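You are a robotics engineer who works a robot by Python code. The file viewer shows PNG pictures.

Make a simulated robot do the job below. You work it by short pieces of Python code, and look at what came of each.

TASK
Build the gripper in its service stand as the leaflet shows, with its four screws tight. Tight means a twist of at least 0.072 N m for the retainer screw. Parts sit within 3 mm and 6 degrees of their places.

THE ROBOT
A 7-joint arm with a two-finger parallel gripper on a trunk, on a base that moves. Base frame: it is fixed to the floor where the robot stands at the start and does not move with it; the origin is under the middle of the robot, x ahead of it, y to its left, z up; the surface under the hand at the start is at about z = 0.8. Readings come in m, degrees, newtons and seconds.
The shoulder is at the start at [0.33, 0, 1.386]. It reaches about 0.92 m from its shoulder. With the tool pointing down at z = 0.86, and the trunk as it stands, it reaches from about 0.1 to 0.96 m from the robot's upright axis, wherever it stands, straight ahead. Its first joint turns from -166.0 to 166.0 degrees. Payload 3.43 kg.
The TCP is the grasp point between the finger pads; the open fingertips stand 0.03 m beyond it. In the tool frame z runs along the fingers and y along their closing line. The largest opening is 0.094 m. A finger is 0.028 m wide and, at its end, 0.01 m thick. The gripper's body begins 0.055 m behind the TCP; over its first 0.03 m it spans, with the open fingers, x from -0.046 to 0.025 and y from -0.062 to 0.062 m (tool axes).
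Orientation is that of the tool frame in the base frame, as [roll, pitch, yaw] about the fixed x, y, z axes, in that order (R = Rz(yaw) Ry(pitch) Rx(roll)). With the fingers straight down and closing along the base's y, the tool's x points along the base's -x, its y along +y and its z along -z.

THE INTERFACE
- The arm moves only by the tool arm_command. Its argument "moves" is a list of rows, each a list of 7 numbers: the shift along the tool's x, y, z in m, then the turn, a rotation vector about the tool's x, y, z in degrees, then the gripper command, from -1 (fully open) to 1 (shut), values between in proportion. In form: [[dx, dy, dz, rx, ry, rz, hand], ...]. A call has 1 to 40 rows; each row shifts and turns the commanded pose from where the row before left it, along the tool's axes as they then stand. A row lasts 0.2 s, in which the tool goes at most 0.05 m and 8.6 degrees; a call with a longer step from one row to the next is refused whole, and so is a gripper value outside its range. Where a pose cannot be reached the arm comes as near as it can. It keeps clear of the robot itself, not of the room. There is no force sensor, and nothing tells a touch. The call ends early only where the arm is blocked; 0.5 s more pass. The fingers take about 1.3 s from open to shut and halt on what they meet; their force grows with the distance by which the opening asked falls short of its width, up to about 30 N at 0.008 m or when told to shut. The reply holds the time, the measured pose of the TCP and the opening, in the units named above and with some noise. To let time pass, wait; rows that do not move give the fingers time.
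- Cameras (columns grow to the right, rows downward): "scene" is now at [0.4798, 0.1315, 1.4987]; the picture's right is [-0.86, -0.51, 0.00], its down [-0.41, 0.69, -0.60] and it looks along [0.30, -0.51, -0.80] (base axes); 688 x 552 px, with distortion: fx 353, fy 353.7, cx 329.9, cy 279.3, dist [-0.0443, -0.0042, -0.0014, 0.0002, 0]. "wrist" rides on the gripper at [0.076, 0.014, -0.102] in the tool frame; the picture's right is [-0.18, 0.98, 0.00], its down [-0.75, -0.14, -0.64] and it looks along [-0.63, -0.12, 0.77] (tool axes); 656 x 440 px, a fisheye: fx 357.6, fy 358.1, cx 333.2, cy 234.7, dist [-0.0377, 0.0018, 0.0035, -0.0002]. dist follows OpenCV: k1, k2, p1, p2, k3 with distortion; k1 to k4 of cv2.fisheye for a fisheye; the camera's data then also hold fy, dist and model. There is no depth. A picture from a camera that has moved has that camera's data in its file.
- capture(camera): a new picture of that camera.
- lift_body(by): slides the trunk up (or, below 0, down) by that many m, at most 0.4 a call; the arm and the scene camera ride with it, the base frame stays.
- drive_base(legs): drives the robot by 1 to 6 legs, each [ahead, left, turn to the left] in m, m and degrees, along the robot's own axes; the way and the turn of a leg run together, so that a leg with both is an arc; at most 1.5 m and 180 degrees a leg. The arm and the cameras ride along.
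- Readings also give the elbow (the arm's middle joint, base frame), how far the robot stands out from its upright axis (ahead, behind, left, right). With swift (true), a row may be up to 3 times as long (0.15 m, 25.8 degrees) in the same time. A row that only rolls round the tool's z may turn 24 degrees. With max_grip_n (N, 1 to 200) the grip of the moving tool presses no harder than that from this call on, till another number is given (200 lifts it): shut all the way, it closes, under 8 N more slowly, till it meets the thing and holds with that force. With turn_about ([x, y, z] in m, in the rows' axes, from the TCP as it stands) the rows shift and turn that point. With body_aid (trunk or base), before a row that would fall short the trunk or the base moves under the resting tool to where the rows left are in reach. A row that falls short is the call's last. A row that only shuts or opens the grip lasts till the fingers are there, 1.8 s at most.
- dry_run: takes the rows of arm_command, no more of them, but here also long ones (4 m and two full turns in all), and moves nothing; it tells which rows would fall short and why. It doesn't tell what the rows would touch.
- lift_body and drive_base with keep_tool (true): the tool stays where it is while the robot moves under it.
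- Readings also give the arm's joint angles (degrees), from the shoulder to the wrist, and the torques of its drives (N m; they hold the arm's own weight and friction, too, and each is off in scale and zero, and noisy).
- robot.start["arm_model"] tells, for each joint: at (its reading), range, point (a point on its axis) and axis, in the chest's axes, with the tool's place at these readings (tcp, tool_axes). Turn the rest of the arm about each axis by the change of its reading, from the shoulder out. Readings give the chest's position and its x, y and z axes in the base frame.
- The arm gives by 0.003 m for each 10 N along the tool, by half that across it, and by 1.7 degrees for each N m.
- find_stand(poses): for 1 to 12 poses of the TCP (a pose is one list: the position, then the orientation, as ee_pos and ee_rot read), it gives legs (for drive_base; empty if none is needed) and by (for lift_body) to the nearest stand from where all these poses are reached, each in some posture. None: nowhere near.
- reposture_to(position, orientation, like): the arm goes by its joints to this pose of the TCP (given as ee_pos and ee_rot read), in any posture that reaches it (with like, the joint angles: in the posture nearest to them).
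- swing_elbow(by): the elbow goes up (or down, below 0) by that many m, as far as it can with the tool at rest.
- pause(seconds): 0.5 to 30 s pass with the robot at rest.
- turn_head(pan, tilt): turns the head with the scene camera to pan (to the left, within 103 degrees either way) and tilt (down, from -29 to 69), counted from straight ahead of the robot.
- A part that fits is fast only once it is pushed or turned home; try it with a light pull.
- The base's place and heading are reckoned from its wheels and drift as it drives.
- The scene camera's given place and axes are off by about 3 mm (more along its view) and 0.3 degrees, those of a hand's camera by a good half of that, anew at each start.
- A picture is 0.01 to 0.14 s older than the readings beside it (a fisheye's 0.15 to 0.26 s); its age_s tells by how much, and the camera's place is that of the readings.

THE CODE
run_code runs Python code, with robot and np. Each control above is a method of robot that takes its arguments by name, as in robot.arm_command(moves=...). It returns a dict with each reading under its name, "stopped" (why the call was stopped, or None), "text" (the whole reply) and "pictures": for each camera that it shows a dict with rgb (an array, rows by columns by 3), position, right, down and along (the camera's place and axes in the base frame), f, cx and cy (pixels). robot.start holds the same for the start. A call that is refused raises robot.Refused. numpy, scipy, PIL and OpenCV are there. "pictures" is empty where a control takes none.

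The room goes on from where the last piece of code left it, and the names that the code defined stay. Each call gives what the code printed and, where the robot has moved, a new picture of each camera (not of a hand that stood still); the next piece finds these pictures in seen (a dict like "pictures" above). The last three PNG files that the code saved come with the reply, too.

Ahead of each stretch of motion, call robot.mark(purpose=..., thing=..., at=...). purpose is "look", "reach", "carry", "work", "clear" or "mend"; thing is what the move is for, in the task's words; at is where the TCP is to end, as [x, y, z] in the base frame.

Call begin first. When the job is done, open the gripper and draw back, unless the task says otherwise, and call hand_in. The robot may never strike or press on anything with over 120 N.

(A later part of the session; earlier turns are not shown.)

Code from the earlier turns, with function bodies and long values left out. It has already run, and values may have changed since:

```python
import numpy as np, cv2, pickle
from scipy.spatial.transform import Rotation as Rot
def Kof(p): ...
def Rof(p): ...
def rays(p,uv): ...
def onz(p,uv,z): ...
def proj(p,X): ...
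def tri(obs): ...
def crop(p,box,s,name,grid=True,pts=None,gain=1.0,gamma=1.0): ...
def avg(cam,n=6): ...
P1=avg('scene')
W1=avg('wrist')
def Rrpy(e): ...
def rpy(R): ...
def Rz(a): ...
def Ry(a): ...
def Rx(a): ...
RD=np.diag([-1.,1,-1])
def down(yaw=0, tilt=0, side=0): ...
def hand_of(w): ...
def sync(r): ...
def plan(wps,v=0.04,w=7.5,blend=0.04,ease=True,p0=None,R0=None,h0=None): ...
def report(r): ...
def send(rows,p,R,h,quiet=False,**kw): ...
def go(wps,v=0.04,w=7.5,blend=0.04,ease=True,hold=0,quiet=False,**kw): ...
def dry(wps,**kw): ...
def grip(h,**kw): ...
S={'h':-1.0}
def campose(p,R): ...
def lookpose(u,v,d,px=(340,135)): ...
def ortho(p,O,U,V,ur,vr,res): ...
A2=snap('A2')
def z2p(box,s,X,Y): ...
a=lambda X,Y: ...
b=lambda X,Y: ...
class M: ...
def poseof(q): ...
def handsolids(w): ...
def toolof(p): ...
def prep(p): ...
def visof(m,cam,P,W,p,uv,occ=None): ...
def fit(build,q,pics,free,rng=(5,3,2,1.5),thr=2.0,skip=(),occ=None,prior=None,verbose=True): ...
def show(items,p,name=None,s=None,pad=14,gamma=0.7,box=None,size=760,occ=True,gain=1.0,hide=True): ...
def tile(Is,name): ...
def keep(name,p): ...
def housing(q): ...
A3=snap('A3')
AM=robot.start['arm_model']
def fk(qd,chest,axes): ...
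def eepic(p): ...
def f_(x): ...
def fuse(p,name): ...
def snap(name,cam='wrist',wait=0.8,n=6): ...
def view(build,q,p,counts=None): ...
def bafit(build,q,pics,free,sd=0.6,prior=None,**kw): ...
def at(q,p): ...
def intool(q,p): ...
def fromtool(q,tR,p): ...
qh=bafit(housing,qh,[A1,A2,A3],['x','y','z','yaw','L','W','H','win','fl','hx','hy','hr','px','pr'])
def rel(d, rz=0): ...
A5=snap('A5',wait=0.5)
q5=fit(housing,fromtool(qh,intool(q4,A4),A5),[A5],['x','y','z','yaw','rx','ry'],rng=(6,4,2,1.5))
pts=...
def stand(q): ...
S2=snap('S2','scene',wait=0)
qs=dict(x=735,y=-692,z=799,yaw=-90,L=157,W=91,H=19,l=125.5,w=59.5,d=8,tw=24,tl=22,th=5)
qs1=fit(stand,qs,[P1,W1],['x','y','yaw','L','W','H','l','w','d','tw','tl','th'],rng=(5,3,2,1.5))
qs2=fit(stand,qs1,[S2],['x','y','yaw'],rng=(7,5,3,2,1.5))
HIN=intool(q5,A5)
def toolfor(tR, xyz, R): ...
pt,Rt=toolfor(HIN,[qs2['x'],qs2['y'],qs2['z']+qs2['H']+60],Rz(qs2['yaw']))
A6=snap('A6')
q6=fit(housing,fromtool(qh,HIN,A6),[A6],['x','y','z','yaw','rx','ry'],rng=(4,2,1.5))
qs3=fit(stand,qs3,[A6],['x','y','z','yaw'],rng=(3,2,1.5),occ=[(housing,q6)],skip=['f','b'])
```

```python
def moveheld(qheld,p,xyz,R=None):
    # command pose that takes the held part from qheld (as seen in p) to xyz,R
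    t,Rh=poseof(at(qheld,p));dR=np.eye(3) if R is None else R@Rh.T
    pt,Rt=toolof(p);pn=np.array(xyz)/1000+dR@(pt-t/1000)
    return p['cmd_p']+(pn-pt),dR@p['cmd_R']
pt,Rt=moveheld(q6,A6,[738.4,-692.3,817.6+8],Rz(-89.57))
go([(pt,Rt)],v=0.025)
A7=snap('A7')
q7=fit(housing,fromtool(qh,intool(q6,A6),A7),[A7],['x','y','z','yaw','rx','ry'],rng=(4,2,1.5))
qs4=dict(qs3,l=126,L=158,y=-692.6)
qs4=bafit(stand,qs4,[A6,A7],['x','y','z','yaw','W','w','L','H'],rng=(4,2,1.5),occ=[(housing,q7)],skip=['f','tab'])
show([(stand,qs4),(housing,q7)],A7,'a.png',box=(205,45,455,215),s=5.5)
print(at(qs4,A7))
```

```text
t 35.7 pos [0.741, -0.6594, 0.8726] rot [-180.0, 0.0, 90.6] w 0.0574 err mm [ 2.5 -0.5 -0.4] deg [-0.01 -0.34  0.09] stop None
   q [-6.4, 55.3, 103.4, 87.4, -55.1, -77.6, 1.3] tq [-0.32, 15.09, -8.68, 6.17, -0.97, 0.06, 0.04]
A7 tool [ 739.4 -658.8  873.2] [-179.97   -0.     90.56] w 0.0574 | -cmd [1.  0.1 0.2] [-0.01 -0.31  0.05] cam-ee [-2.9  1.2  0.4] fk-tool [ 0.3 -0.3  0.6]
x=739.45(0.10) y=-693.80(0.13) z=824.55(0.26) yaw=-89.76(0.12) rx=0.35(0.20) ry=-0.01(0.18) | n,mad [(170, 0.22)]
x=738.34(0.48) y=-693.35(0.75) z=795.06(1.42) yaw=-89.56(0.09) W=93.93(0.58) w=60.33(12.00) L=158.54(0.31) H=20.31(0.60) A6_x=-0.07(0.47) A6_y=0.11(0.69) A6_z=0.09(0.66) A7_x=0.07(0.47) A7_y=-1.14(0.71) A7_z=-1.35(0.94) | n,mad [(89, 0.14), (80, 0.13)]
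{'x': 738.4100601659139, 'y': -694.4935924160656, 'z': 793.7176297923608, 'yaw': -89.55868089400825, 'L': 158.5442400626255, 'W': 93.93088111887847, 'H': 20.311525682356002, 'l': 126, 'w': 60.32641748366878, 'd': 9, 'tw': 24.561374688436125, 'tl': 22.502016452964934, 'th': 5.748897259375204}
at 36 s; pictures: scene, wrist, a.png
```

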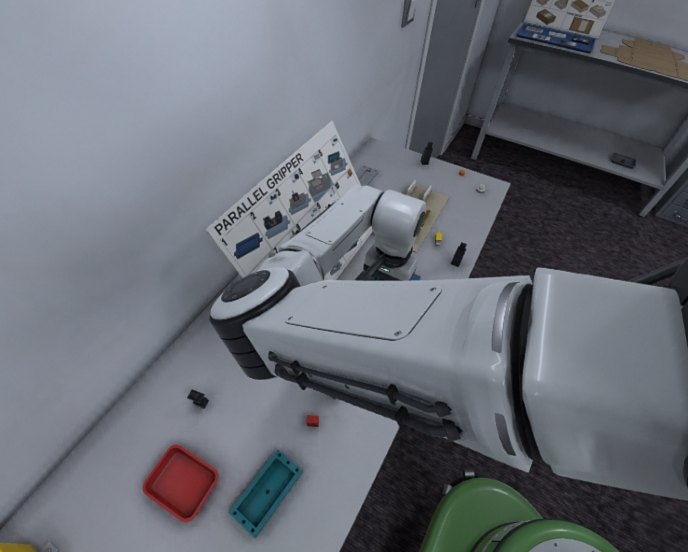

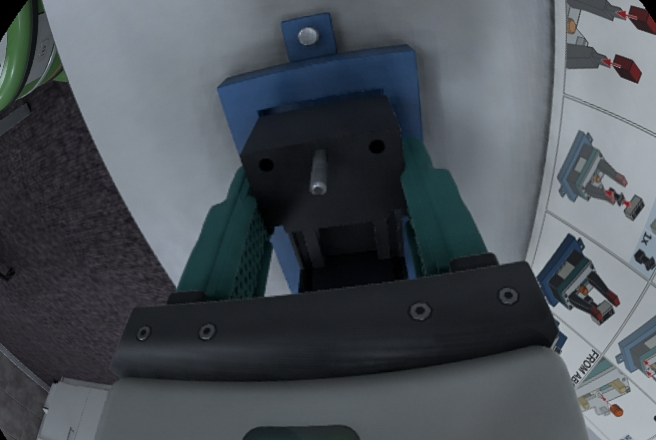

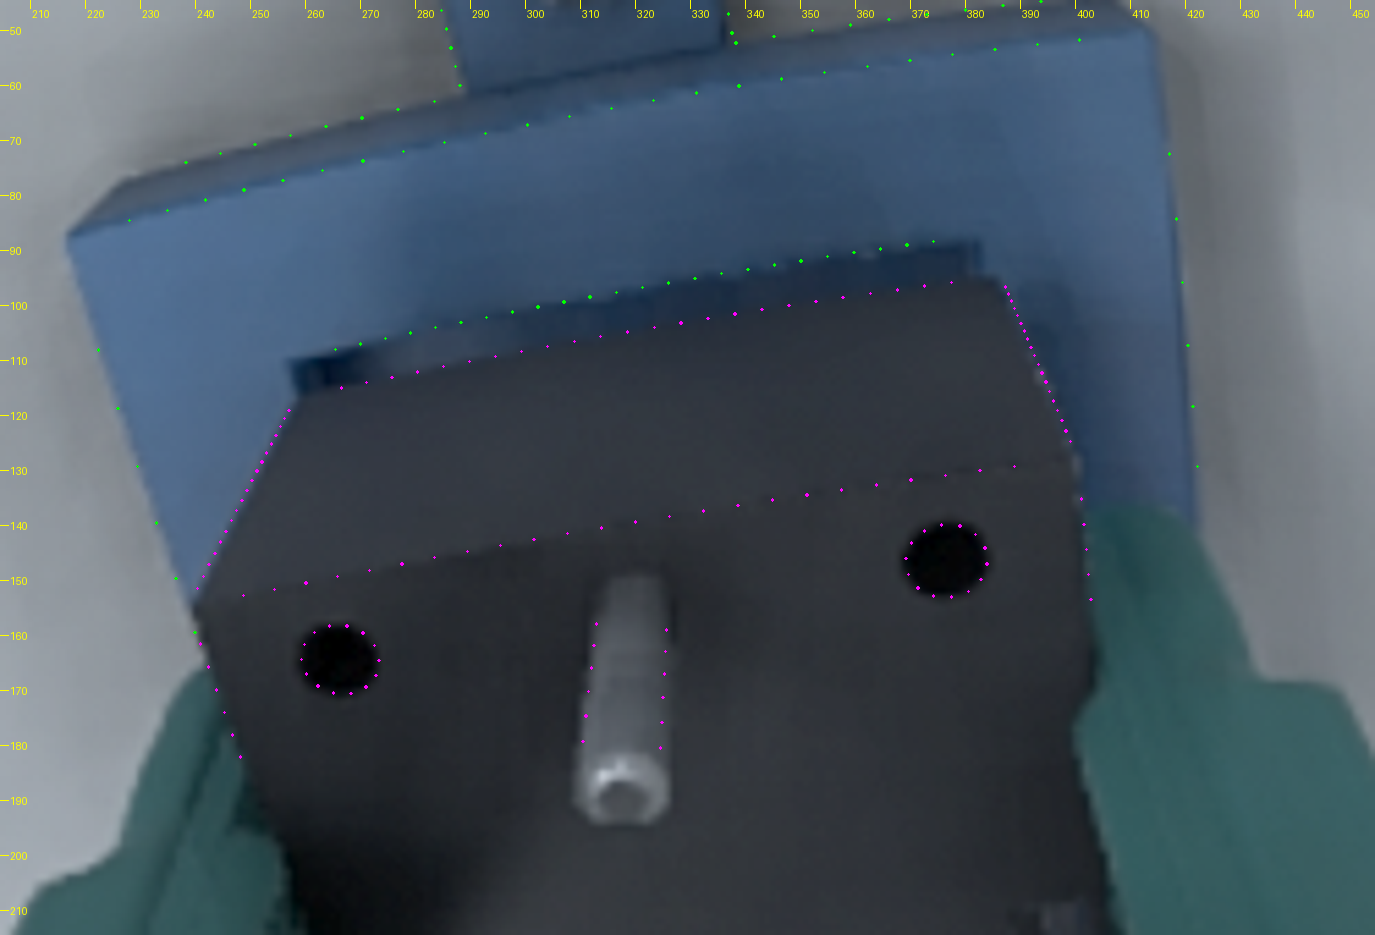

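```python
for z in(.814,.816,.818):
    c=onz(A7,[(256.3,109.6),(382.5,87.7)],z)*1000;print(z,c.round(1),np.linalg.norm(c[0]-c[1]).round(2),c.mean(0).round(2))
go([(S['p']+[-0.001,0,-0.004],None),(S['p']+[-0.001,0,-0.0135],None)],v=0.006,blend=0)
A8=snap('A8',wait=0.5)
q8=fit(housing,fromtool(qh,intool(q7,A7),A8),[A8],['x','y','z','yaw','rx','ry'],rng=(4,2,1.5),skip=['b']);print(intool(q8,A8)[0])
qs5=fit(stand,at(qs4,A7),[A8],['x','y','z','yaw'],rng=(5,3,2,1.5),occ=[(housing,q8)],skip=['f','tab','i'])
show([(stand,qs5),(housing,q8)],A8,'a.png',box=(195,45,445,215),s=4)
```

```text
0.814 [[ 707.3 -631.4  814. ]
 [ 767.8 -631.5  814. ]] 60.52 [ 737.54 -631.46  814.  ]
0.816 [[ 707.9 -630.8  816. ]
 [ 767.6 -630.9  816. ]] 59.77 [ 737.74 -630.84  816.  ]
0.818 [[ 708.4 -630.2  818. ]
 [ 767.5 -630.2  818. ]] 59.02 [ 737.94 -630.22  818.  ]
t 37.4 pos [0.7377, -0.6599, 0.8635] rot [-179.9, -0.4, 90.5] w 0.0574 err mm [ 0.2 -1.   4. ] deg [ 0.39 -0.23 -0.02] stop None
   q [-5.9, 54.5, 103.6, 86.0, -54.5, -77.0, 1.7] tq [0.25, 12.83, -6.49, 3.55, -0.29, 0.29, 0.11]
A8 tool [ 737.3 -659.2  863.9] [-180.     -0.41   90.5 ] w 0.0574 | -cmd [-0.2 -0.3  4.4] [ 0.4  -0.33 -0.02] cam-ee [-0.9  1.4  0.9] fk-tool [-0.  -1.3  0.3]
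x=737.30(0.11) y=-693.83(0.16) z=815.22(0.26) yaw=-89.80(0.14) rx=0.37(0.21) ry=0.35(0.23) | n,mad [(149, 0.24)]
[-34.97527968  -0.26856113  48.46479961]
x=738.04(0.14) y=-694.32(0.10) z=794.69(0.31) yaw=-89.63(0.13) | n,mad [(54, 0.15)]
at 38 s; pictures: scene, wrist, a.png
```

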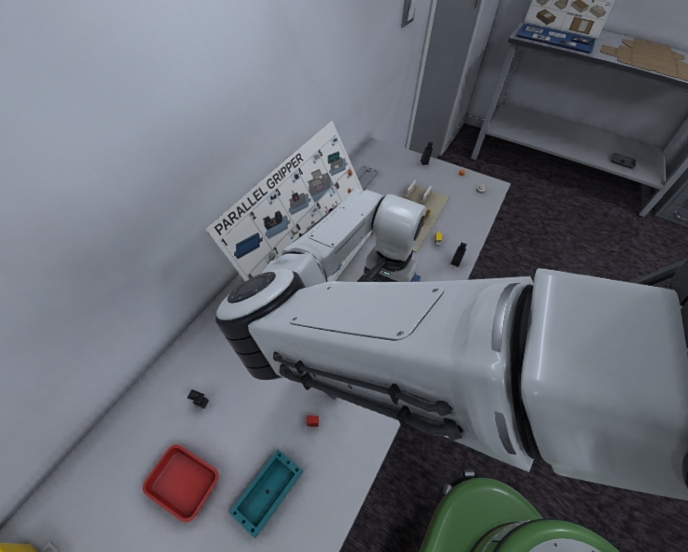

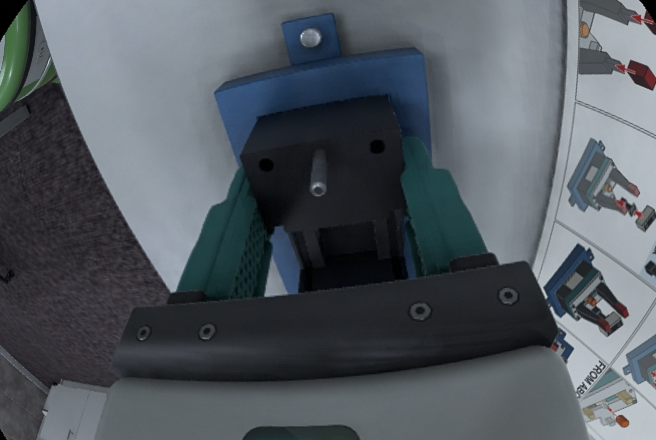

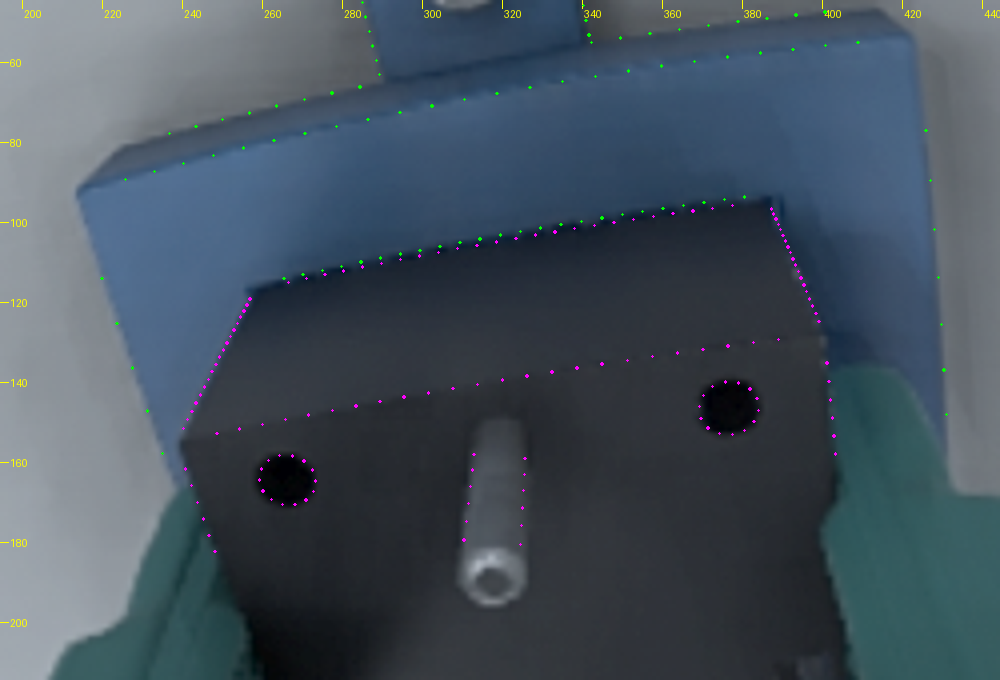

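```python
h5=r'''
def jac(qd,axes):
    T=np.eye(4);ax_=[];pt_=[]
    for a,pt,ax,q_ in zip(AM['at'],AM['point'],AM['axis'],qd):
        ax=np.array(ax)/np.linalg.norm(ax);ax_.append(T[:3,:3]@ax);pt_.append(T[:3,:3]@pt+T[:3,3])
        R=Rot.from_rotvec(np.radians(q_-a)*ax).as_matrix();Mx=np.eye(4);Mx[:3,:3]=R;Mx[:3,3]=np.array(pt)-R@pt;T=T@Mx
    p=T[:3,:3]@AM['tcp']+T[:3,3];A=np.array(axes).T
    return np.array([np.r_[A@np.cross(a,p-o),A@a] for a,o in zip(ax_,pt_)]).T
def wrench(tq,tq0,r=None):
    r=r or S['last'];J=jac(r['joint angles'],r['chest axes']);w=1/np.array([.4,.5,.4,.4,.08,.08,.04])
    F=np.linalg.lstsq(J.T*w[:,None],-(np.array(tq)-np.array(tq0))*w,rcond=None)[0]
    return F
'''
open('h5.py','w').write(h5);exec(h5)
print(wrench(S['last']['joint torques'],[-0.32,15.09,-8.68,6.17,-0.97,0.06,0.04]).round(2))
tile([crop(A8,(240,100,290,150),12,None,gamma=0.55),crop(A8,(360,80,410,130),12,None,gamma=0.55)],'a.png')
tile([crop(A7,(240,100,290,150),12,None,gamma=0.55),crop(A7,(360,80,410,130),12,None,gamma=0.55)],'b.png')
crop(A8,(250,205,430,305),7,'c.png',gamma=0.5)
```

```text
[-1.4   1.65 10.11 -0.05 -0.27  0.03]
at 38 s; pictures: a.png, b.png, c.png
```

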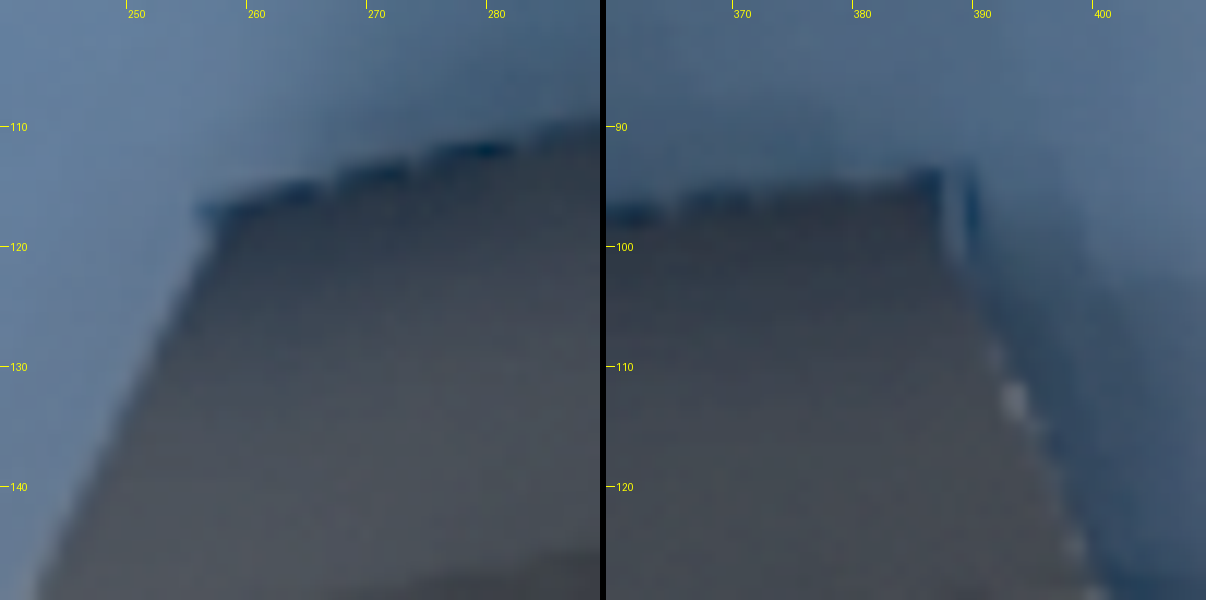

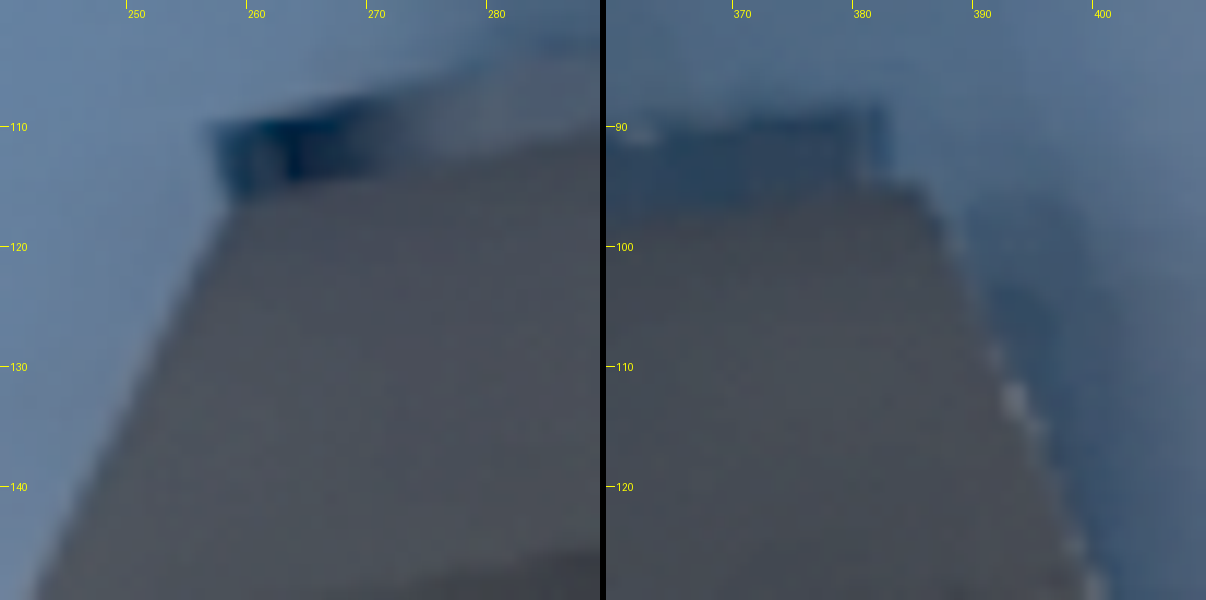

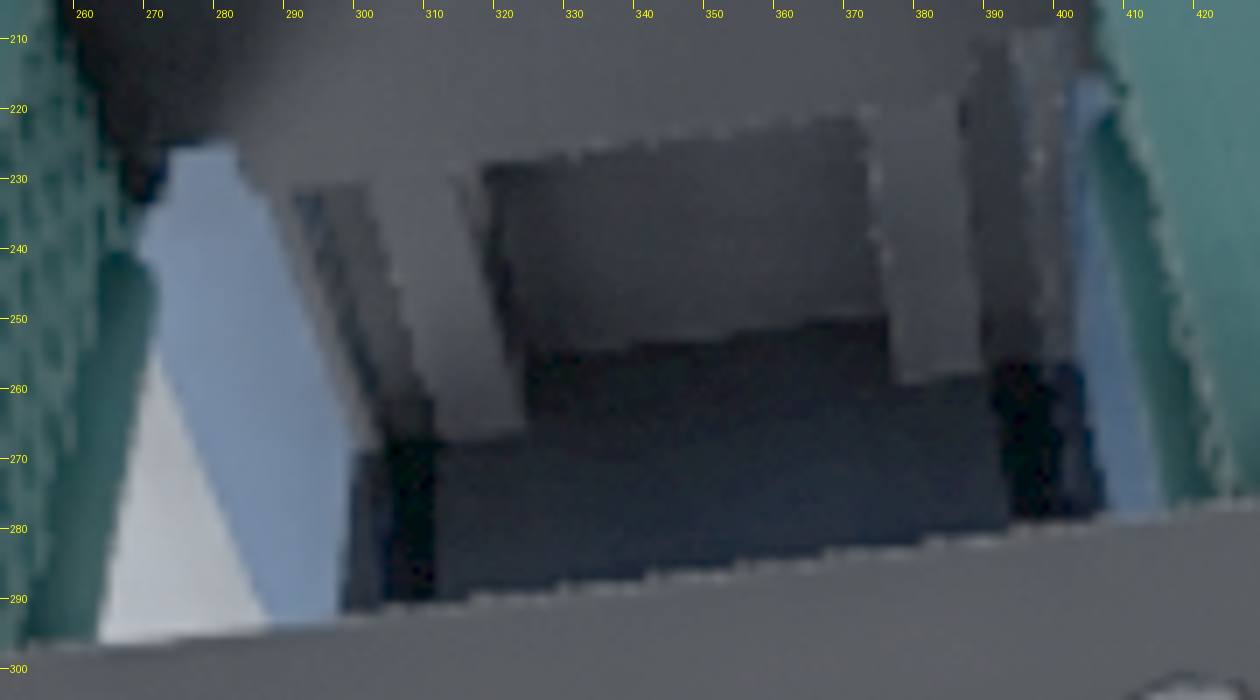

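```python
TQ0=[-0.32,15.09,-8.68,6.17,-0.97,0.06,0.04]
go([(S['p']+[0.0006,-0.0008,0.001],Rz(0.2)@S['R'])],v=0.002)
A9=snap('A9',wait=0.5);print(wrench(S['last']['joint torques'],TQ0).round(2))
q9=fit(housing,fromtool(qh,intool(q7,A7),A9),[A9],['x','y','z','yaw','rx','ry'],rng=(4,2,1.5),skip=['b']);print(intool(q9,A9)[0])
qs6=fit(stand,qs5,[A9],['x','y','z','yaw'],rng=(5,3,2,1.5),occ=[(housing,q9)],skip=['f','tab','i'])
tile([crop(A9,(240,100,290,150),10,None,gamma=0.55),crop(A9,(360,80,410,130),10,None,gamma=0.55)],'a.png')
```

```text
t 38.6 pos [0.7394, -0.6603, 0.8612] rot [-179.6, 0.1, 90.5] w 0.0574 err mm [ 1.3 -0.6  0.7] deg [-0.11  0.06 -0.21] stop None
   q [-6.2, 54.2, 103.5, 85.5, -54.6, -76.3, 2.4] tq [-0.73, 15.43, -9.0, 5.92, -0.81, 0.05, 0.16]
A9 tool [ 738.4 -659.7  861.4] [-1.797e+02  1.400e-01  9.052e+01] w 0.0574 | -cmd [0.4 0.  0.9] [-0.15 -0.04 -0.19] cam-ee [-1.7  1.2  0.1] fk-tool [-0.1 -0.6 -0.5]
[-2.57  4.24  0.2  -0.94 -0.53  0.07]
x=738.18(0.09) y=-694.86(0.18) z=812.82(0.26) yaw=-89.73(0.12) rx=0.02(0.19) ry=-0.09(0.25) | n,mad [(141, 0.23)]
[-35.0325706   -0.33334274  48.71937123]
x=737.61(0.14) y=-694.89(0.09) z=795.01(0.29) yaw=-89.63(0.12) | n,mad [(52, 0.13)]
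at 39 s; pictures: scene, wrist, a.png
```

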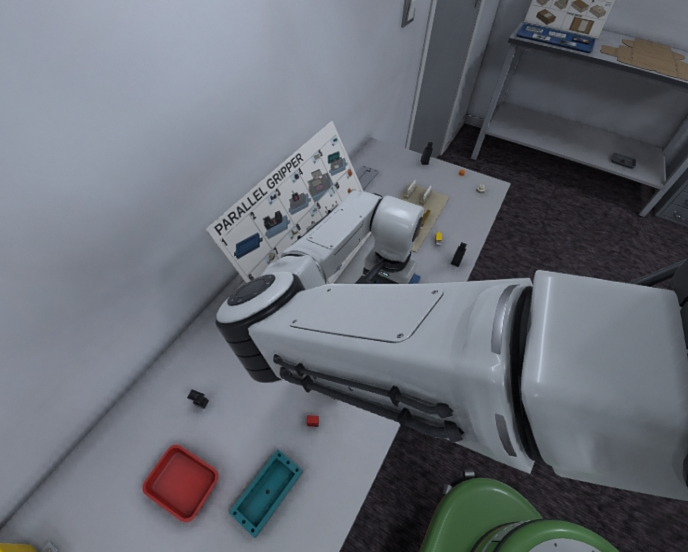

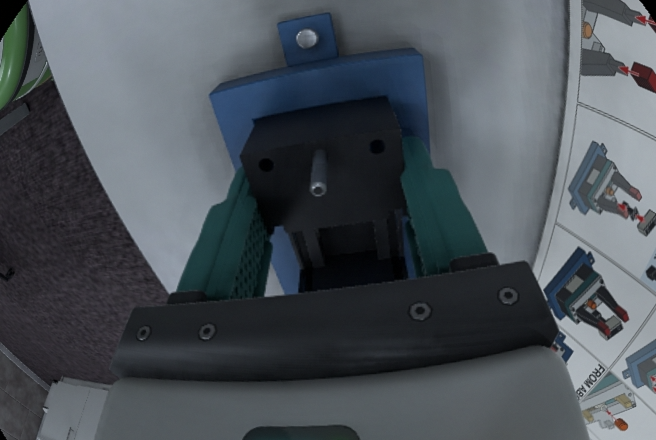

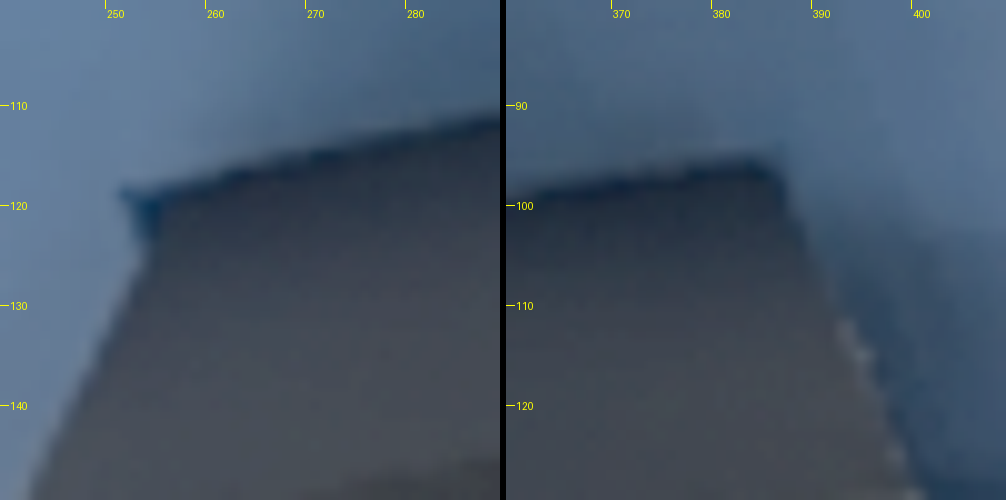

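```python
def feel(tq0,n=1):
    r=S['last'];F=wrench(r['joint torques'],tq0);print('   F',F[:3].round(1),'M',F[3:].round(2));return F
go([(S['p']+[-0.0003,0.0002,-0.009],None)],v=0.004,hold=1);feel(TQ0)
A10=snap('A10',wait=0.5);feel(TQ0)
q10=fit(housing,fromtool(qh,intool(q7,A7),A10),[A10],['x','y','z','yaw','rx','ry'],rng=(4,2,1.5),skip=['b']);print(intool(q10,A10)[0])
qs7=fit(stand,qs6,[A10],['x','y','z','yaw'],rng=(5,3,2,1.5),occ=[(housing,q10)],skip=['f','tab','i'])
```

```text
t 40.1 pos [0.7382, -0.6598, 0.8562] rot [-179.8, -0.1, 90.6] w 0.0574 err mm [ 0.4 -0.3  4.7] deg [ 0.09 -0.13 -0.11] stop None
   q [-6.0, 53.8, 103.7, 84.8, -54.1, -75.9, 2.5] tq [-0.12, 13.52, -6.53, 3.65, -0.35, 0.25, 0.18]
   F [-3.   3.4 10.9] M [-0.51 -0.65  0.14]
A10 tool [ 737.7 -659.3  856.3] [-1.7976e+02 -1.5000e-01  9.0520e+01] w 0.0574 | -cmd [-0.1  0.3  4.8] [ 0.14 -0.1  -0.2 ] cam-ee [-1.   1.2  0.2] fk-tool [ 1.  -1.4  0.1]
   F [-1.4  0.1 10.9] M [ 0.42 -0.04 -0.03]
x=737.19(0.09) y=-694.88(0.23) z=809.41(0.34) yaw=-89.88(0.12) rx=-0.26(0.21) ry=-1.37(0.30) | n,mad [(150, 0.34)]
[-35.71780425  -0.63569838  46.80369421]
x=736.80(0.15) y=-694.46(0.09) z=794.33(0.28) yaw=-89.58(0.13) | n,mad [(53, 0.13)]
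at 41 s; pictures: scene, wrist
```

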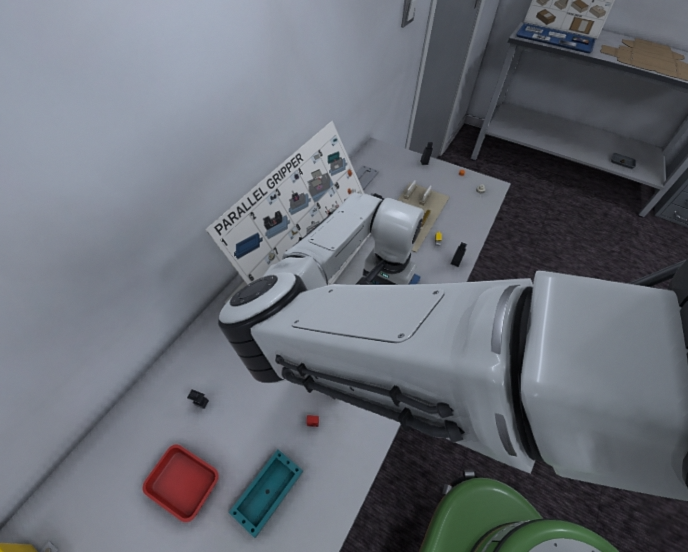

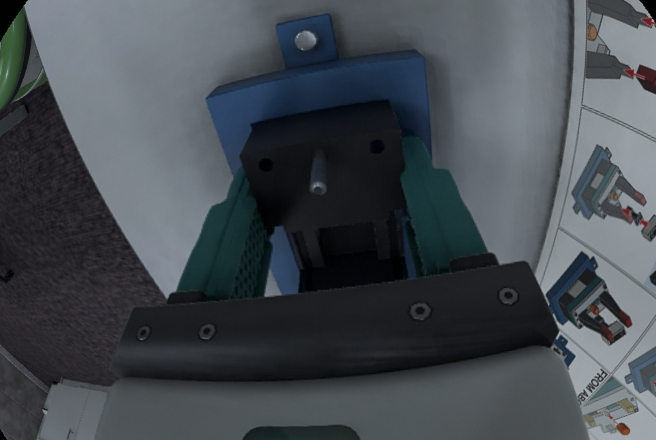

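```python
robot.mark(purpose='work',thing='housing',at=[0.738,-0.659,0.856])
go([(S['p']+[0,0,-0.004],None)],v=0.004,hold=1);feel(TQ0)
A11=snap('A11',wait=0.5);feel(TQ0)
qs8=fit(stand,qs7,[A11],['x','y','z','yaw'],rng=(5,3,2,1.5),occ=[(housing,q10)],skip=['f','tab','i'])
q11=fit(housing,fromtool(qh,intool(q7,A7),A11),[A11],['x','y','z','yaw'],rng=(4,2,1.5),skip=['b','v'],occ=[(stand,qs8)]);print(intool(q11,A11)[0])
q10b=fit(housing,fromtool(qh,intool(q7,A7),A10),[A10],['x','y','z','yaw'],rng=(4,2,1.5),skip=['b','v'],occ=[(stand,qs7)]);print(intool(q10b,A10)[0])
print(q10b['z']-qs7['z'],q11['z']-qs8['z'])
```

```text
t 41.1 pos [0.7382, -0.6599, 0.8562] rot [-179.8, -0.2, 90.5] w 0.0574 err mm [ 0.4 -0.4  8.7] deg [ 0.19 -0.13 -0.21] stop None
   q [-5.9, 53.8, 103.6, 84.7, -54.1, -76.0, 2.6] tq [-0.21, 11.04, -4.34, 1.71, 0.63, 0.74, -0.02]
   F [-3.1  4.2 21.6] M [-0.2  -0.27 -0.06]
A11 tool [ 737.7 -659.3  856.3] [-1.7981e+02 -9.0000e-02  9.0510e+01] w 0.0574 | -cmd [-0.1  0.2  8.7] [ 0.08 -0.15 -0.2 ] cam-ee [-1.   1.2  0.1] fk-tool [ 0.8 -1.3  0.4]
   F [-2.8  3.4 21.5] M [ 0.03 -0.14 -0.06]
x=736.86(0.14) y=-694.48(0.09) z=794.36(0.27) yaw=-89.57(0.13) | n,mad [(53, 0.09)]
x=737.48(0.10) y=-693.85(0.19) z=808.20(0.32) yaw=-89.80(0.12) | n,mad [(114, 0.34)]
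[-34.62165084  -0.35929022  48.01604837]
x=737.39(0.10) y=-693.70(0.20) z=808.32(0.33) yaw=-89.90(0.12) | n,mad [(115, 0.33)]
[-34.54421827  -0.42362362  47.89708544]
13.988275353376594 13.843879938417558
at 42 s; pictures: scene, wrist
```

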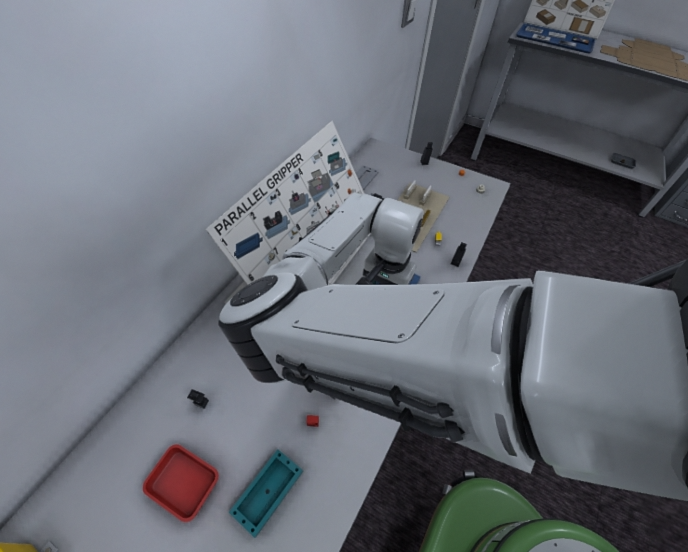

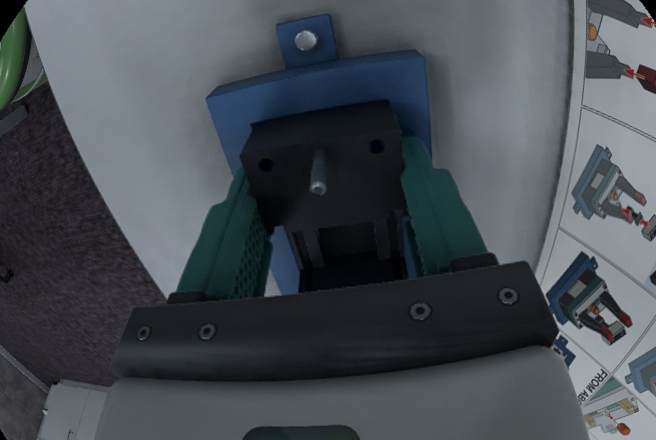

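```python
robot.mark(purpose='clear',thing='housing',at=[0.738,-0.64,0.93])
go([(S['p']+[0,0,0.0085],None)],v=0.01)
grip(hand_of(0.075))
go([(S['p']+[0,0,0.04],None),([0.738,-0.665,0.925],None)],v=0.03)
A12=snap('A12')
qH=fit(housing,dict(qh,x=737.6,y=-694,z=807.7,yaw=-89.6),[A12],['x','y','z','yaw'],rng=(4,2,1.5),skip=['b'],occ=[(stand,qs8)])
qs9=fit(stand,qs8,[A12],['x','y','z','yaw'],rng=(5,3,2,1.5),occ=[(housing,qH)],skip=['f','tab','i'])
show([(housing,qH),(stand,qs9)],A12,'a.png',size=1000,gamma=0.55)
c=lambda X,Y:(655-X/2.4+.5,319-Y/2.4+.5)
print((onz(W1,[c(428,673),c(530,683),c(530,742),c(425,735)],0.828)*1000).round(1))
print((onz(S2,[(336.5,380)],0.828)*1000).round(1))
crop(S2,(300,355,400,435),10,'b.png')
```

```text
t 42.1 pos [0.7382, -0.6599, 0.8562] rot [-179.7, -0.1, 90.5] w 0.0574 err mm [ 0.4 -0.4  0.2] deg [ 0.09 -0.03 -0.21] stop None
   q [-6.1, 53.8, 103.6, 85.0, -54.1, -76.1, 2.6] tq [-0.66, 14.4, -8.78, 4.89, -0.71, 0.21, 0.03]
t 42.9 pos [0.7401, -0.6607, 0.8557] rot [-179.7, 0.0, 90.5] w 0.0743 err mm [ 2.3 -1.2 -0.3] deg [-0.01 -0.04 -0.21] stop None
   q [-6.1, 53.7, 103.5, 84.7, -54.1, -76.0, 2.8] tq [-0.1, 14.24, -8.52, 5.31, -1.02, 0.04, 0.11]
t 44.0 pos [0.7393, -0.665, 0.9251] rot [-179.7, 0.0, 90.5] w 0.0743 err mm [1.3 0.  0.1] deg [-0.01 -0.04 -0.21] stop None
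   q [-6.4, 58.6, 99.9, 93.1, -58.1, -83.2, -1.0] tq [0.55, 15.42, -9.13, 4.89, -1.01, -0.08, 0.08]
A12 tool [ 739.  -664.6  925.3] [-1.7973e+02 -1.0000e-02  9.0460e+01] w 0.0743 | -cmd [1.  0.4 0.3] [ 0.   -0.07 -0.26] cam-ee [-0.8  1.   1.3] fk-tool [-0.6  0.4  1. ]
x=738.24(0.05) y=-694.53(0.13) z=806.99(0.20) yaw=-89.78(0.06) | n,mad [(332, 0.22)]
x=737.63(0.09) y=-694.65(0.18) z=794.58(0.32) yaw=-89.72(0.11) | n,mad [(91, 0.2)]
[[ 744.5 -416.4  828. ]
 [ 738.4 -463.   828. ]
 [ 711.8 -460.2  828. ]
 [ 715.6 -413.   828. ]]
[[ 730.4 -434.3  828. ]]
at 45 s; pictures: scene, wrist, a.png, b.png
```

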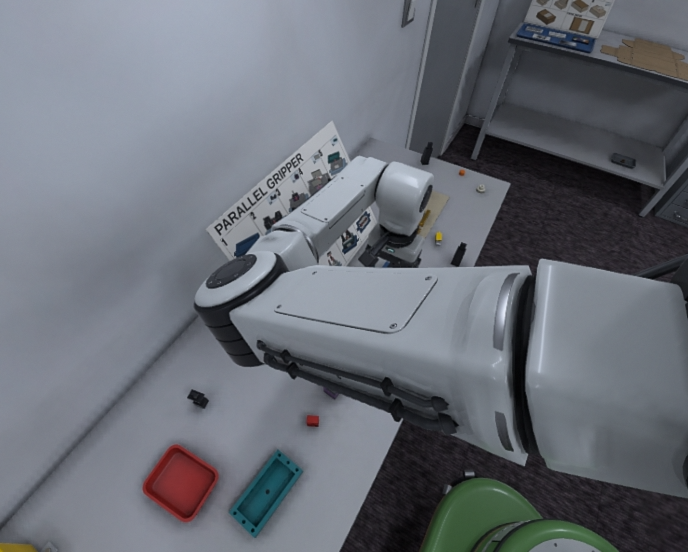

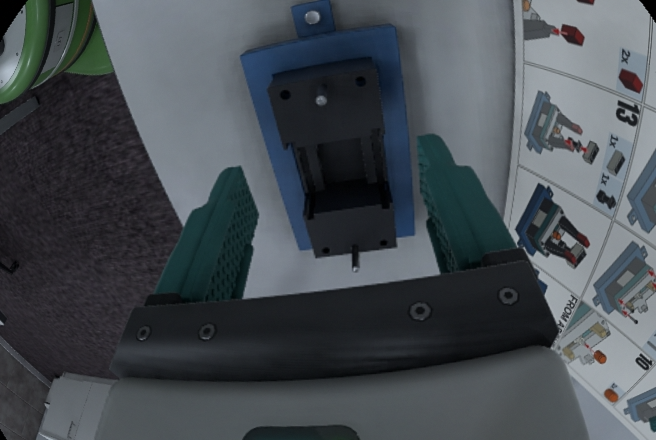

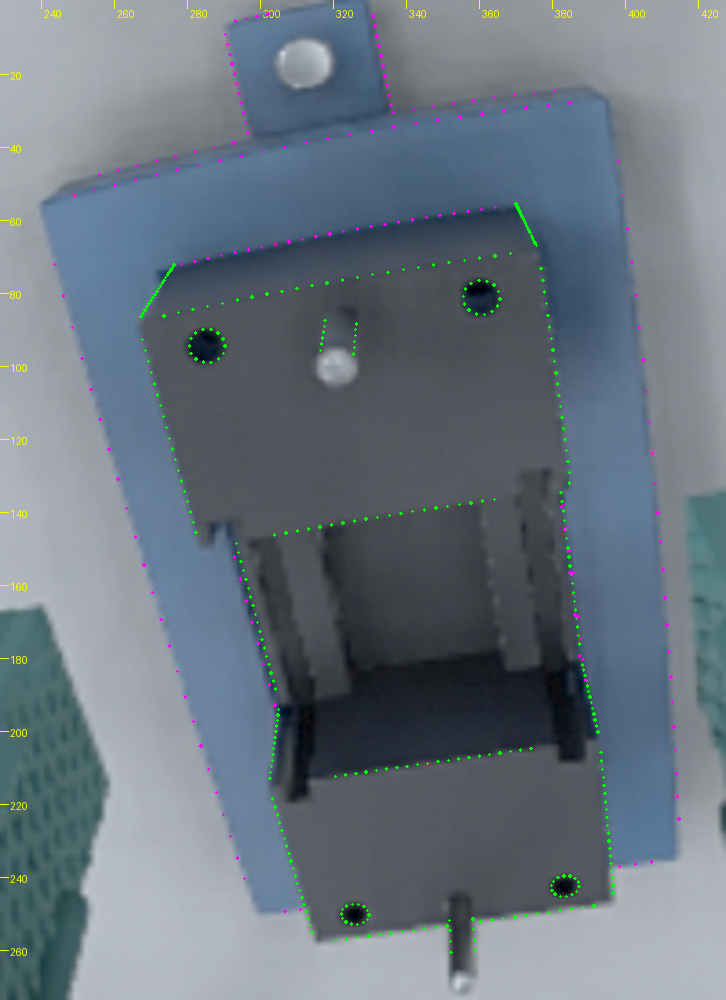

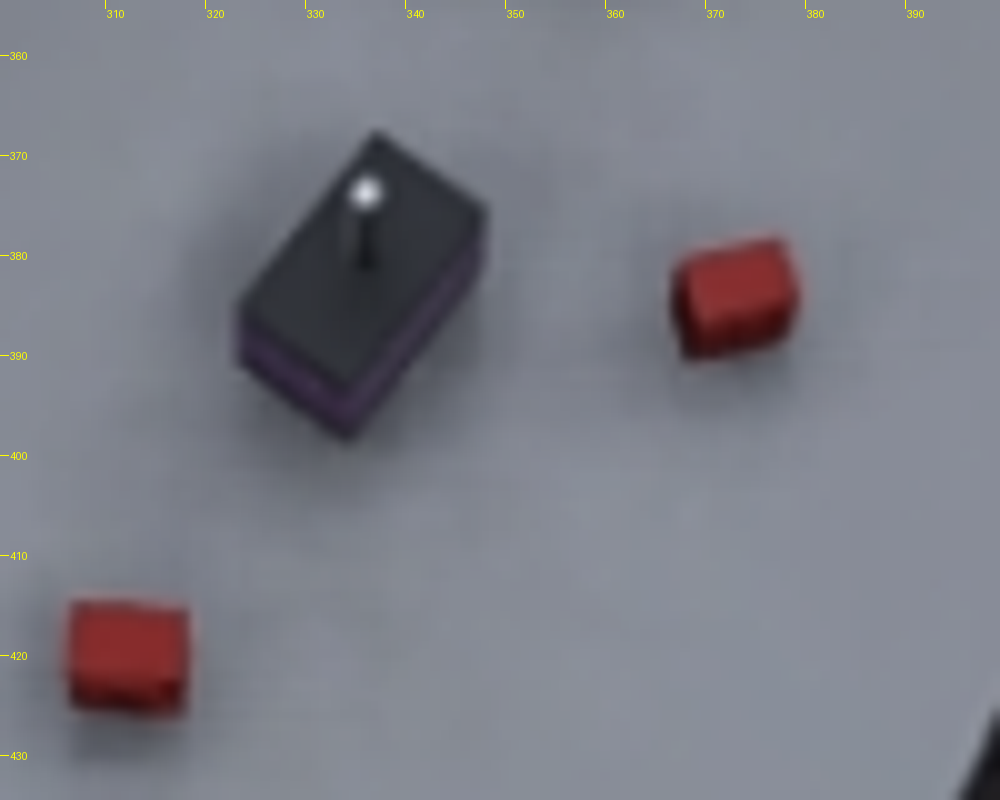

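```python
def motor(q):
    m=M();m.box(-q['L']/2,q['L']/2,-q['W']/2,q['W']/2,0,q['H'])
    m.cyl(q['sx'],0,q['sr'],q['H']+2,q['H']+q['sh']-2,n=8,tag='sh');return m
robot.mark(purpose='reach',thing='motor',at=[0.731,-0.434,0.843])
go([([0.733,-0.455,0.925],down(-97),hand_of(0.06))],v=0.045)
B1=snap('B1')
qm=dict(x=731,y=-434,z=798,yaw=-97,L=46,W=28,H=32,sx=0,sr=3,sh=30)
qm=fit(motor,qm,[B1],['x','y','yaw'],rng=(10,6,4))
qm=fit(motor,qm,[B1,S2],['x','y','yaw','L','W','H'],rng=(4,3,2))
def housing2(q):
    m=M();L=q['L']/2;W=q['W']/2;H=q['H'];w=q['win']/2;f=q['fl'];s0,s1,se,lz,mi,pf=[q[k] for k in('s0','s1','se','lz','mi','pf')]
    for sg in(-1,1):
        m.poly([(sg*w,-W),(sg*L,-W),(sg*L,W),(sg*w,W)],H,closed=False)
        m.seg((sg*w,-s0,H),(sg*w,s0,H),tag='win')
        m.solid(sg*se,sg*L,-W,W,0,H);m.solid(sg*w,sg*L,-s0,s0,0,H)
        m.seg((sg*w,-mi,pf),(sg*w,mi,pf),tag='in')
        for s2 in(-1,1):
            m.circ(sg*q['hx'],s2*q['hy'],H,q['hr'],tag='hole')
            m.seg((sg*L,s2*W,9),(sg*L,s2*W,H),tag='v',n=8)
            m.seg((sg*w,s2*W,f),(sg*w,s2*W,H),tag='v',n=8)
            m.solid(sg*w,sg*L,s2*s1,s2*W,0,H)
            m.seg((sg*se,s2*s0,H),(sg*se,s2*s1,H),n=3,tag='slot')
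            m.seg((sg*w,s2*s0,H),(sg*se,s2*s0,H),n=2,tag='slot');m.seg((sg*w,s2*s1,H),(sg*se,s2*s1,H),n=2,tag='slot')
            m.seg((sg*w,s2*s0,lz),(sg*w,s2*s0,H),n=8,tag='slot');m.seg((sg*w,s2*s1,lz),(sg*w,s2*s1,H),n=8,tag='slot')
            m.seg((sg*w,s2*mi,lz),(sg*w,s2*s0,lz),n=4,tag='in')
        m.seg((-w,sg*W,f),(w,sg*W,f),tag='fl')
        m.seg((-w,sg*mi,lz),(w,sg*mi,lz),tag='in');m.seg((-w,sg*s0,lz),(w,sg*s0,lz),tag='in')
        m.solid(-w,w,sg*mi,sg*s0,0,lz);m.solid(-w,w,sg*s1,sg*W,0,f)
        m.cyl(sg*q['px'],0,q['pr'],H+3,H+q['ph']-2,tag='pin')
    m.rect(-L,L,-W,W,0,tag='b');m.solid(-L,L,-W,W,0,5)
    return m
def onlocal(p,q,uv,z):
    t,R=poseof(at(q,p));o=R.T@(p['position']*1000-t);d=rays(p,uv)@R;return (o+d*((z-o[2])/d[:,2])[:,None]).round(1)
a=lambda X,Y:z2p((230,20),5,X,Y)
print('slot',onlocal(A2,qh,[a(461,280),a(491,281),a(496,312),a(392,648),a(428,650),a(727,710),a(757,711)],38))
for z in(12,14,16,18): print(z,onlocal(A2,qh,[a(441,557),a(488,561),a(671,598),a(721,606)],z).tolist())
for z in(4,6,8): print(z,onlocal(A2,qh,[a(492,548),a(672,574)],z).tolist())
show((motor,qm),B1,'a.png',size=700,gamma=.6)
```

```text
t 46.8 pos [0.7346, -0.4534, 0.9261] rot [-179.9, 0.0, 83.1] w 0.0647 err mm [1.6 1.6 1.1] deg [0.01 0.1  0.1 ] stop None
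   q [-41.5, 68.6, 119.7, 115.7, -56.9, -75.2, 13.4] tq [-0.51, 12.88, -7.71, 5.02, -0.91, 0.0, 0.13]
B1 tool [ 734.3 -452.8  925.2] [-1.7989e+02 -3.0000e-02  8.3090e+01] w 0.0595 | -cmd [1.3 2.2 0.2] [0.05 0.11 0.09] cam-ee [-0.8  1.1 -1.3] fk-tool [-0.3 -0.5  1.6]
x=729.59(0.05) y=-436.67(0.06) yaw=-96.45(0.18) | n,mad [(175, 0.26)]
x=729.87(0.10) y=-436.23(0.20) yaw=-96.21(0.22) L=45.51(0.28) W=27.77(0.15) H=33.46(0.71) | n,mad [(164, 0.24), (168, 0.66)]
slot [[-26.9 -26.6  38. ]
 [-27.5 -22.8  38. ]
 [-23.4 -21.4  38. ]
 [ 27.6 -26.4  38. ]
 [ 27.  -21.4  38. ]
 [ 27.9  22.1  38. ]
 [ 27.2  26.3  38. ]]
12 [[23.8, -21.1, 12.0], [23.1, -14.0, 12.0], [23.6, 14.7, 12.0], [23.2, 22.6, 12.0]]
14 [[22.9, -21.2, 14.0], [22.2, -14.1, 14.0], [22.7, 14.3, 14.0], [22.4, 22.1, 14.0]]
16 [[22.0, -21.3, 16.0], [21.4, -14.3, 16.0], [21.9, 14.0, 16.0], [21.5, 21.7, 16.0]]
18 [[21.2, -21.3, 18.0], [20.5, -14.4, 18.0], [21.0, 13.6, 18.0], [20.7, 21.3, 18.0]]
4 [[24.2, -13.3, 4.0], [22.9, 15.3, 4.0]]
6 [[23.3, -13.4, 6.0], [22.0, 14.9, 6.0]]
8 [[22.5, -13.6, 8.0], [21.2, 14.6, 8.0]]
at 48 s; pictures: scene, wrist, a.png
```

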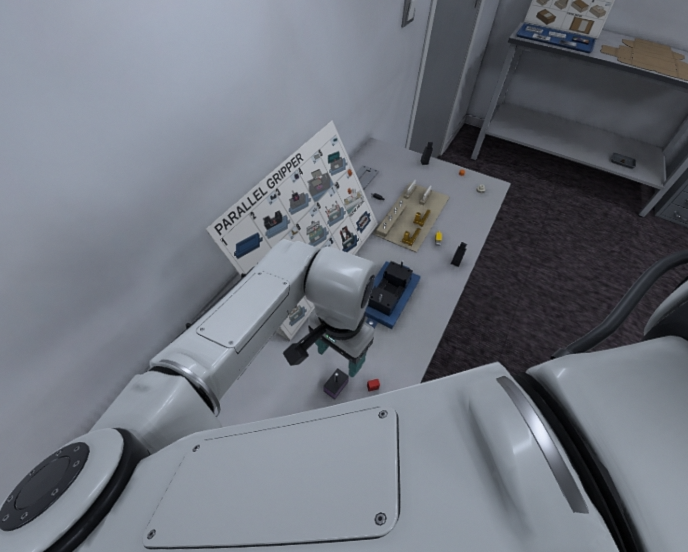

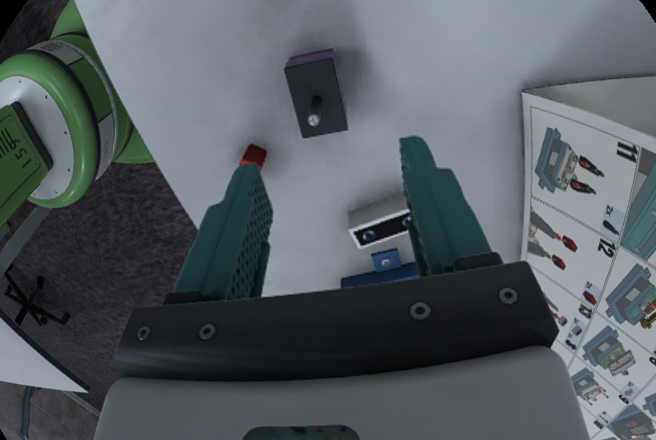

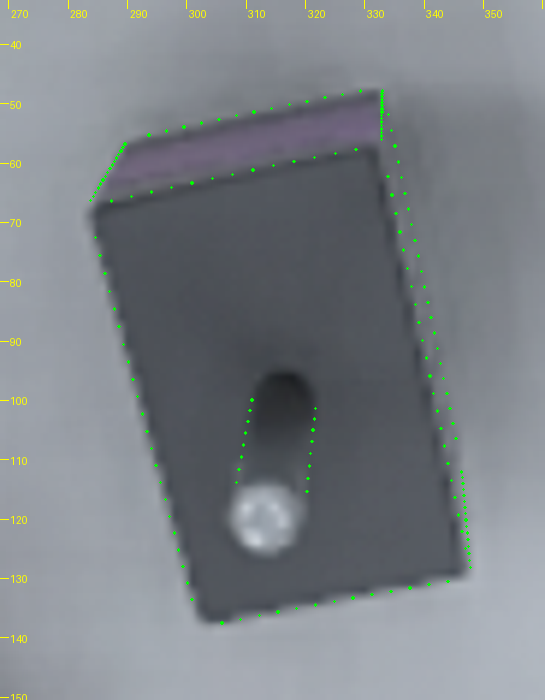

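```python
qH.update(s0=21.7,s1=26.4,se=27.3,lz=12,mi=14.5,pf=5.5,fl=12)
for p_ in(A2,A3): 
    for a_ in 'xyz': pass
qh2=dict(qH,**{k:qh[k] for k in qh if k in('x','y','z','yaw') or k[-2:] in('_x','_y','_z')})
qh2=fit(housing2,qh2,[A2,A3],['win','fl','s0','s1','se','lz','mi','pf','px','pr','A2_x','A2_y','A2_z','A3_x','A3_y','A3_z'],rng=(2,1.5,1.5),thr=1.2)
show((housing2,qh2),A3,'b.png',size=900,gamma=.5)
def cmd_for(p,pos_mm,R):
    # commanded pose that brings the camera-tied tool to pos_mm,R (as measured in picture p)
    pt,Rt=toolof(p);return p['cmd_p']+(np.array(pos_mm)/1000-pt),R@Rt.T@p['cmd_R']
qm=fit(motor,dict(qm,L=46,W=28,H=33),[B1],['x','y','z','yaw','sx'],rng=(3,2,1.5))
Rg=down(qm['yaw']);pg,Rg_=cmd_for(B1,np.array([qm['x'],qm['y'],844.5])+Rg@[0,0.35,0],Rg)
go([(pg+[0,0,0.04],Rg_,hand_of(0.05)),(pg,Rg_,hand_of(0.042))],v=0.03)
grip(1.0)
robot.mark(purpose='carry',thing='motor',at=[0.738,-0.694,0.86])
go([(pg+[0,0,0.085],None),([0.738,-0.694,0.925],down(-89.7))],v=0.04,blend=0.05)
B2=snap('B2')
qm2=fit(motor,fromtool(qm,(np.array([0,-.35,46.5]),RD),B2),[B2],['x','y','z','yaw'],rng=(6,4,2,1.5));print(intool(qm2,B2)[0])
qH.update({k:qh2[k] for k in('win','fl','s0','s1','se','lz','mi','pf','px','pr')})
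qH2=fit(housing2,qH,[B2],['x','y','z','yaw'],rng=(5,3,2,1.5),skip=['b'],occ=[(stand,qs9),(motor,qm2)])
show([(housing2,qH2),(motor,qm2)],B2,'a.png',size=900,gamma=.55)
```

```text
win=47.38(0.13) fl=11.25(0.37) s0=21.50(0.07) s1=26.50(0.12) se=27.58(0.14) lz=11.78(0.35) mi=14.71(0.07) pf=3.94(12.00) px=56.92(0.34) pr=2.19(0.11) A2_x=1.92(0.08) A2_y=0.03(0.04) A2_z=-0.24(0.20) A3_x=0.20(0.07) A3_y=-0.81(0.05) A3_z=0.14(0.17) | n,mad [(542, 0.18), (396, 0.18)]
x=729.55(0.10) y=-436.83(0.14) z=796.47(0.50) yaw=-96.22(0.21) sx=0.62(0.49) | n,mad [(169, 0.21)]
t 48.8 pos [0.7288, -0.4372, 0.8449] rot [-179.9, 0.2, 83.7] w 0.0417 err mm [0.2 1.8 0.6] deg [-0.14  0.23  0.01] stop None
   q [-43.2, 63.1, 127.2, 106.2, -50.8, -66.8, 16.9] tq [0.14, 12.09, -7.26, 5.51, -0.79, -0.02, 0.03]
t 50.0 pos [0.7288, -0.4374, 0.8451] rot [179.8, -0.2, 83.5] w 0.0001 err mm [0.2 1.6 0.8] deg [ 0.22 -0.11 -0.19] stop None
   q [-43.1, 63.1, 127.2, 106.4, -50.3, -67.1, 16.5] tq [0.19, 12.65, -7.34, 5.53, -0.91, -0.08, 0.08]
t 52.5 pos [0.7375, -0.694, 0.9249] rot [180.0, 0.1, 90.4] w 0.0001 err mm [-0.5  0.  -0.1] deg [-0.1 -0.   0.1] stop None
   q [-1.1, 58.0, 96.9, 88.7, -58.0, -83.5, -1.0] tq [-0.12, 15.63, -8.81, 5.42, -0.87, 0.04, 0.02]
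B2 tool [ 737.5 -692.6  925.3] [1.7995e+02 1.2000e-01 9.0430e+01] w 0.0001 | -cmd [-0.5  1.4  0.3] [-0.12 -0.05  0.13] cam-ee [0.2 2.4 1. ] fk-tool [-0.2 -0.6  1.2]
x=738.54(0.28) y=-690.91(0.46) z=884.83(0.98) yaw=-89.79(0.76) | n,mad [(47, 0.24)]
[ 1.75391214  1.02265933 40.47168734]
x=738.13(0.05) y=-693.40(0.08) z=806.94(0.25) yaw=-89.69(0.07) | n,mad [(309, 0.25)]
at 53 s; pictures: scene, wrist, b.png, a.png
```

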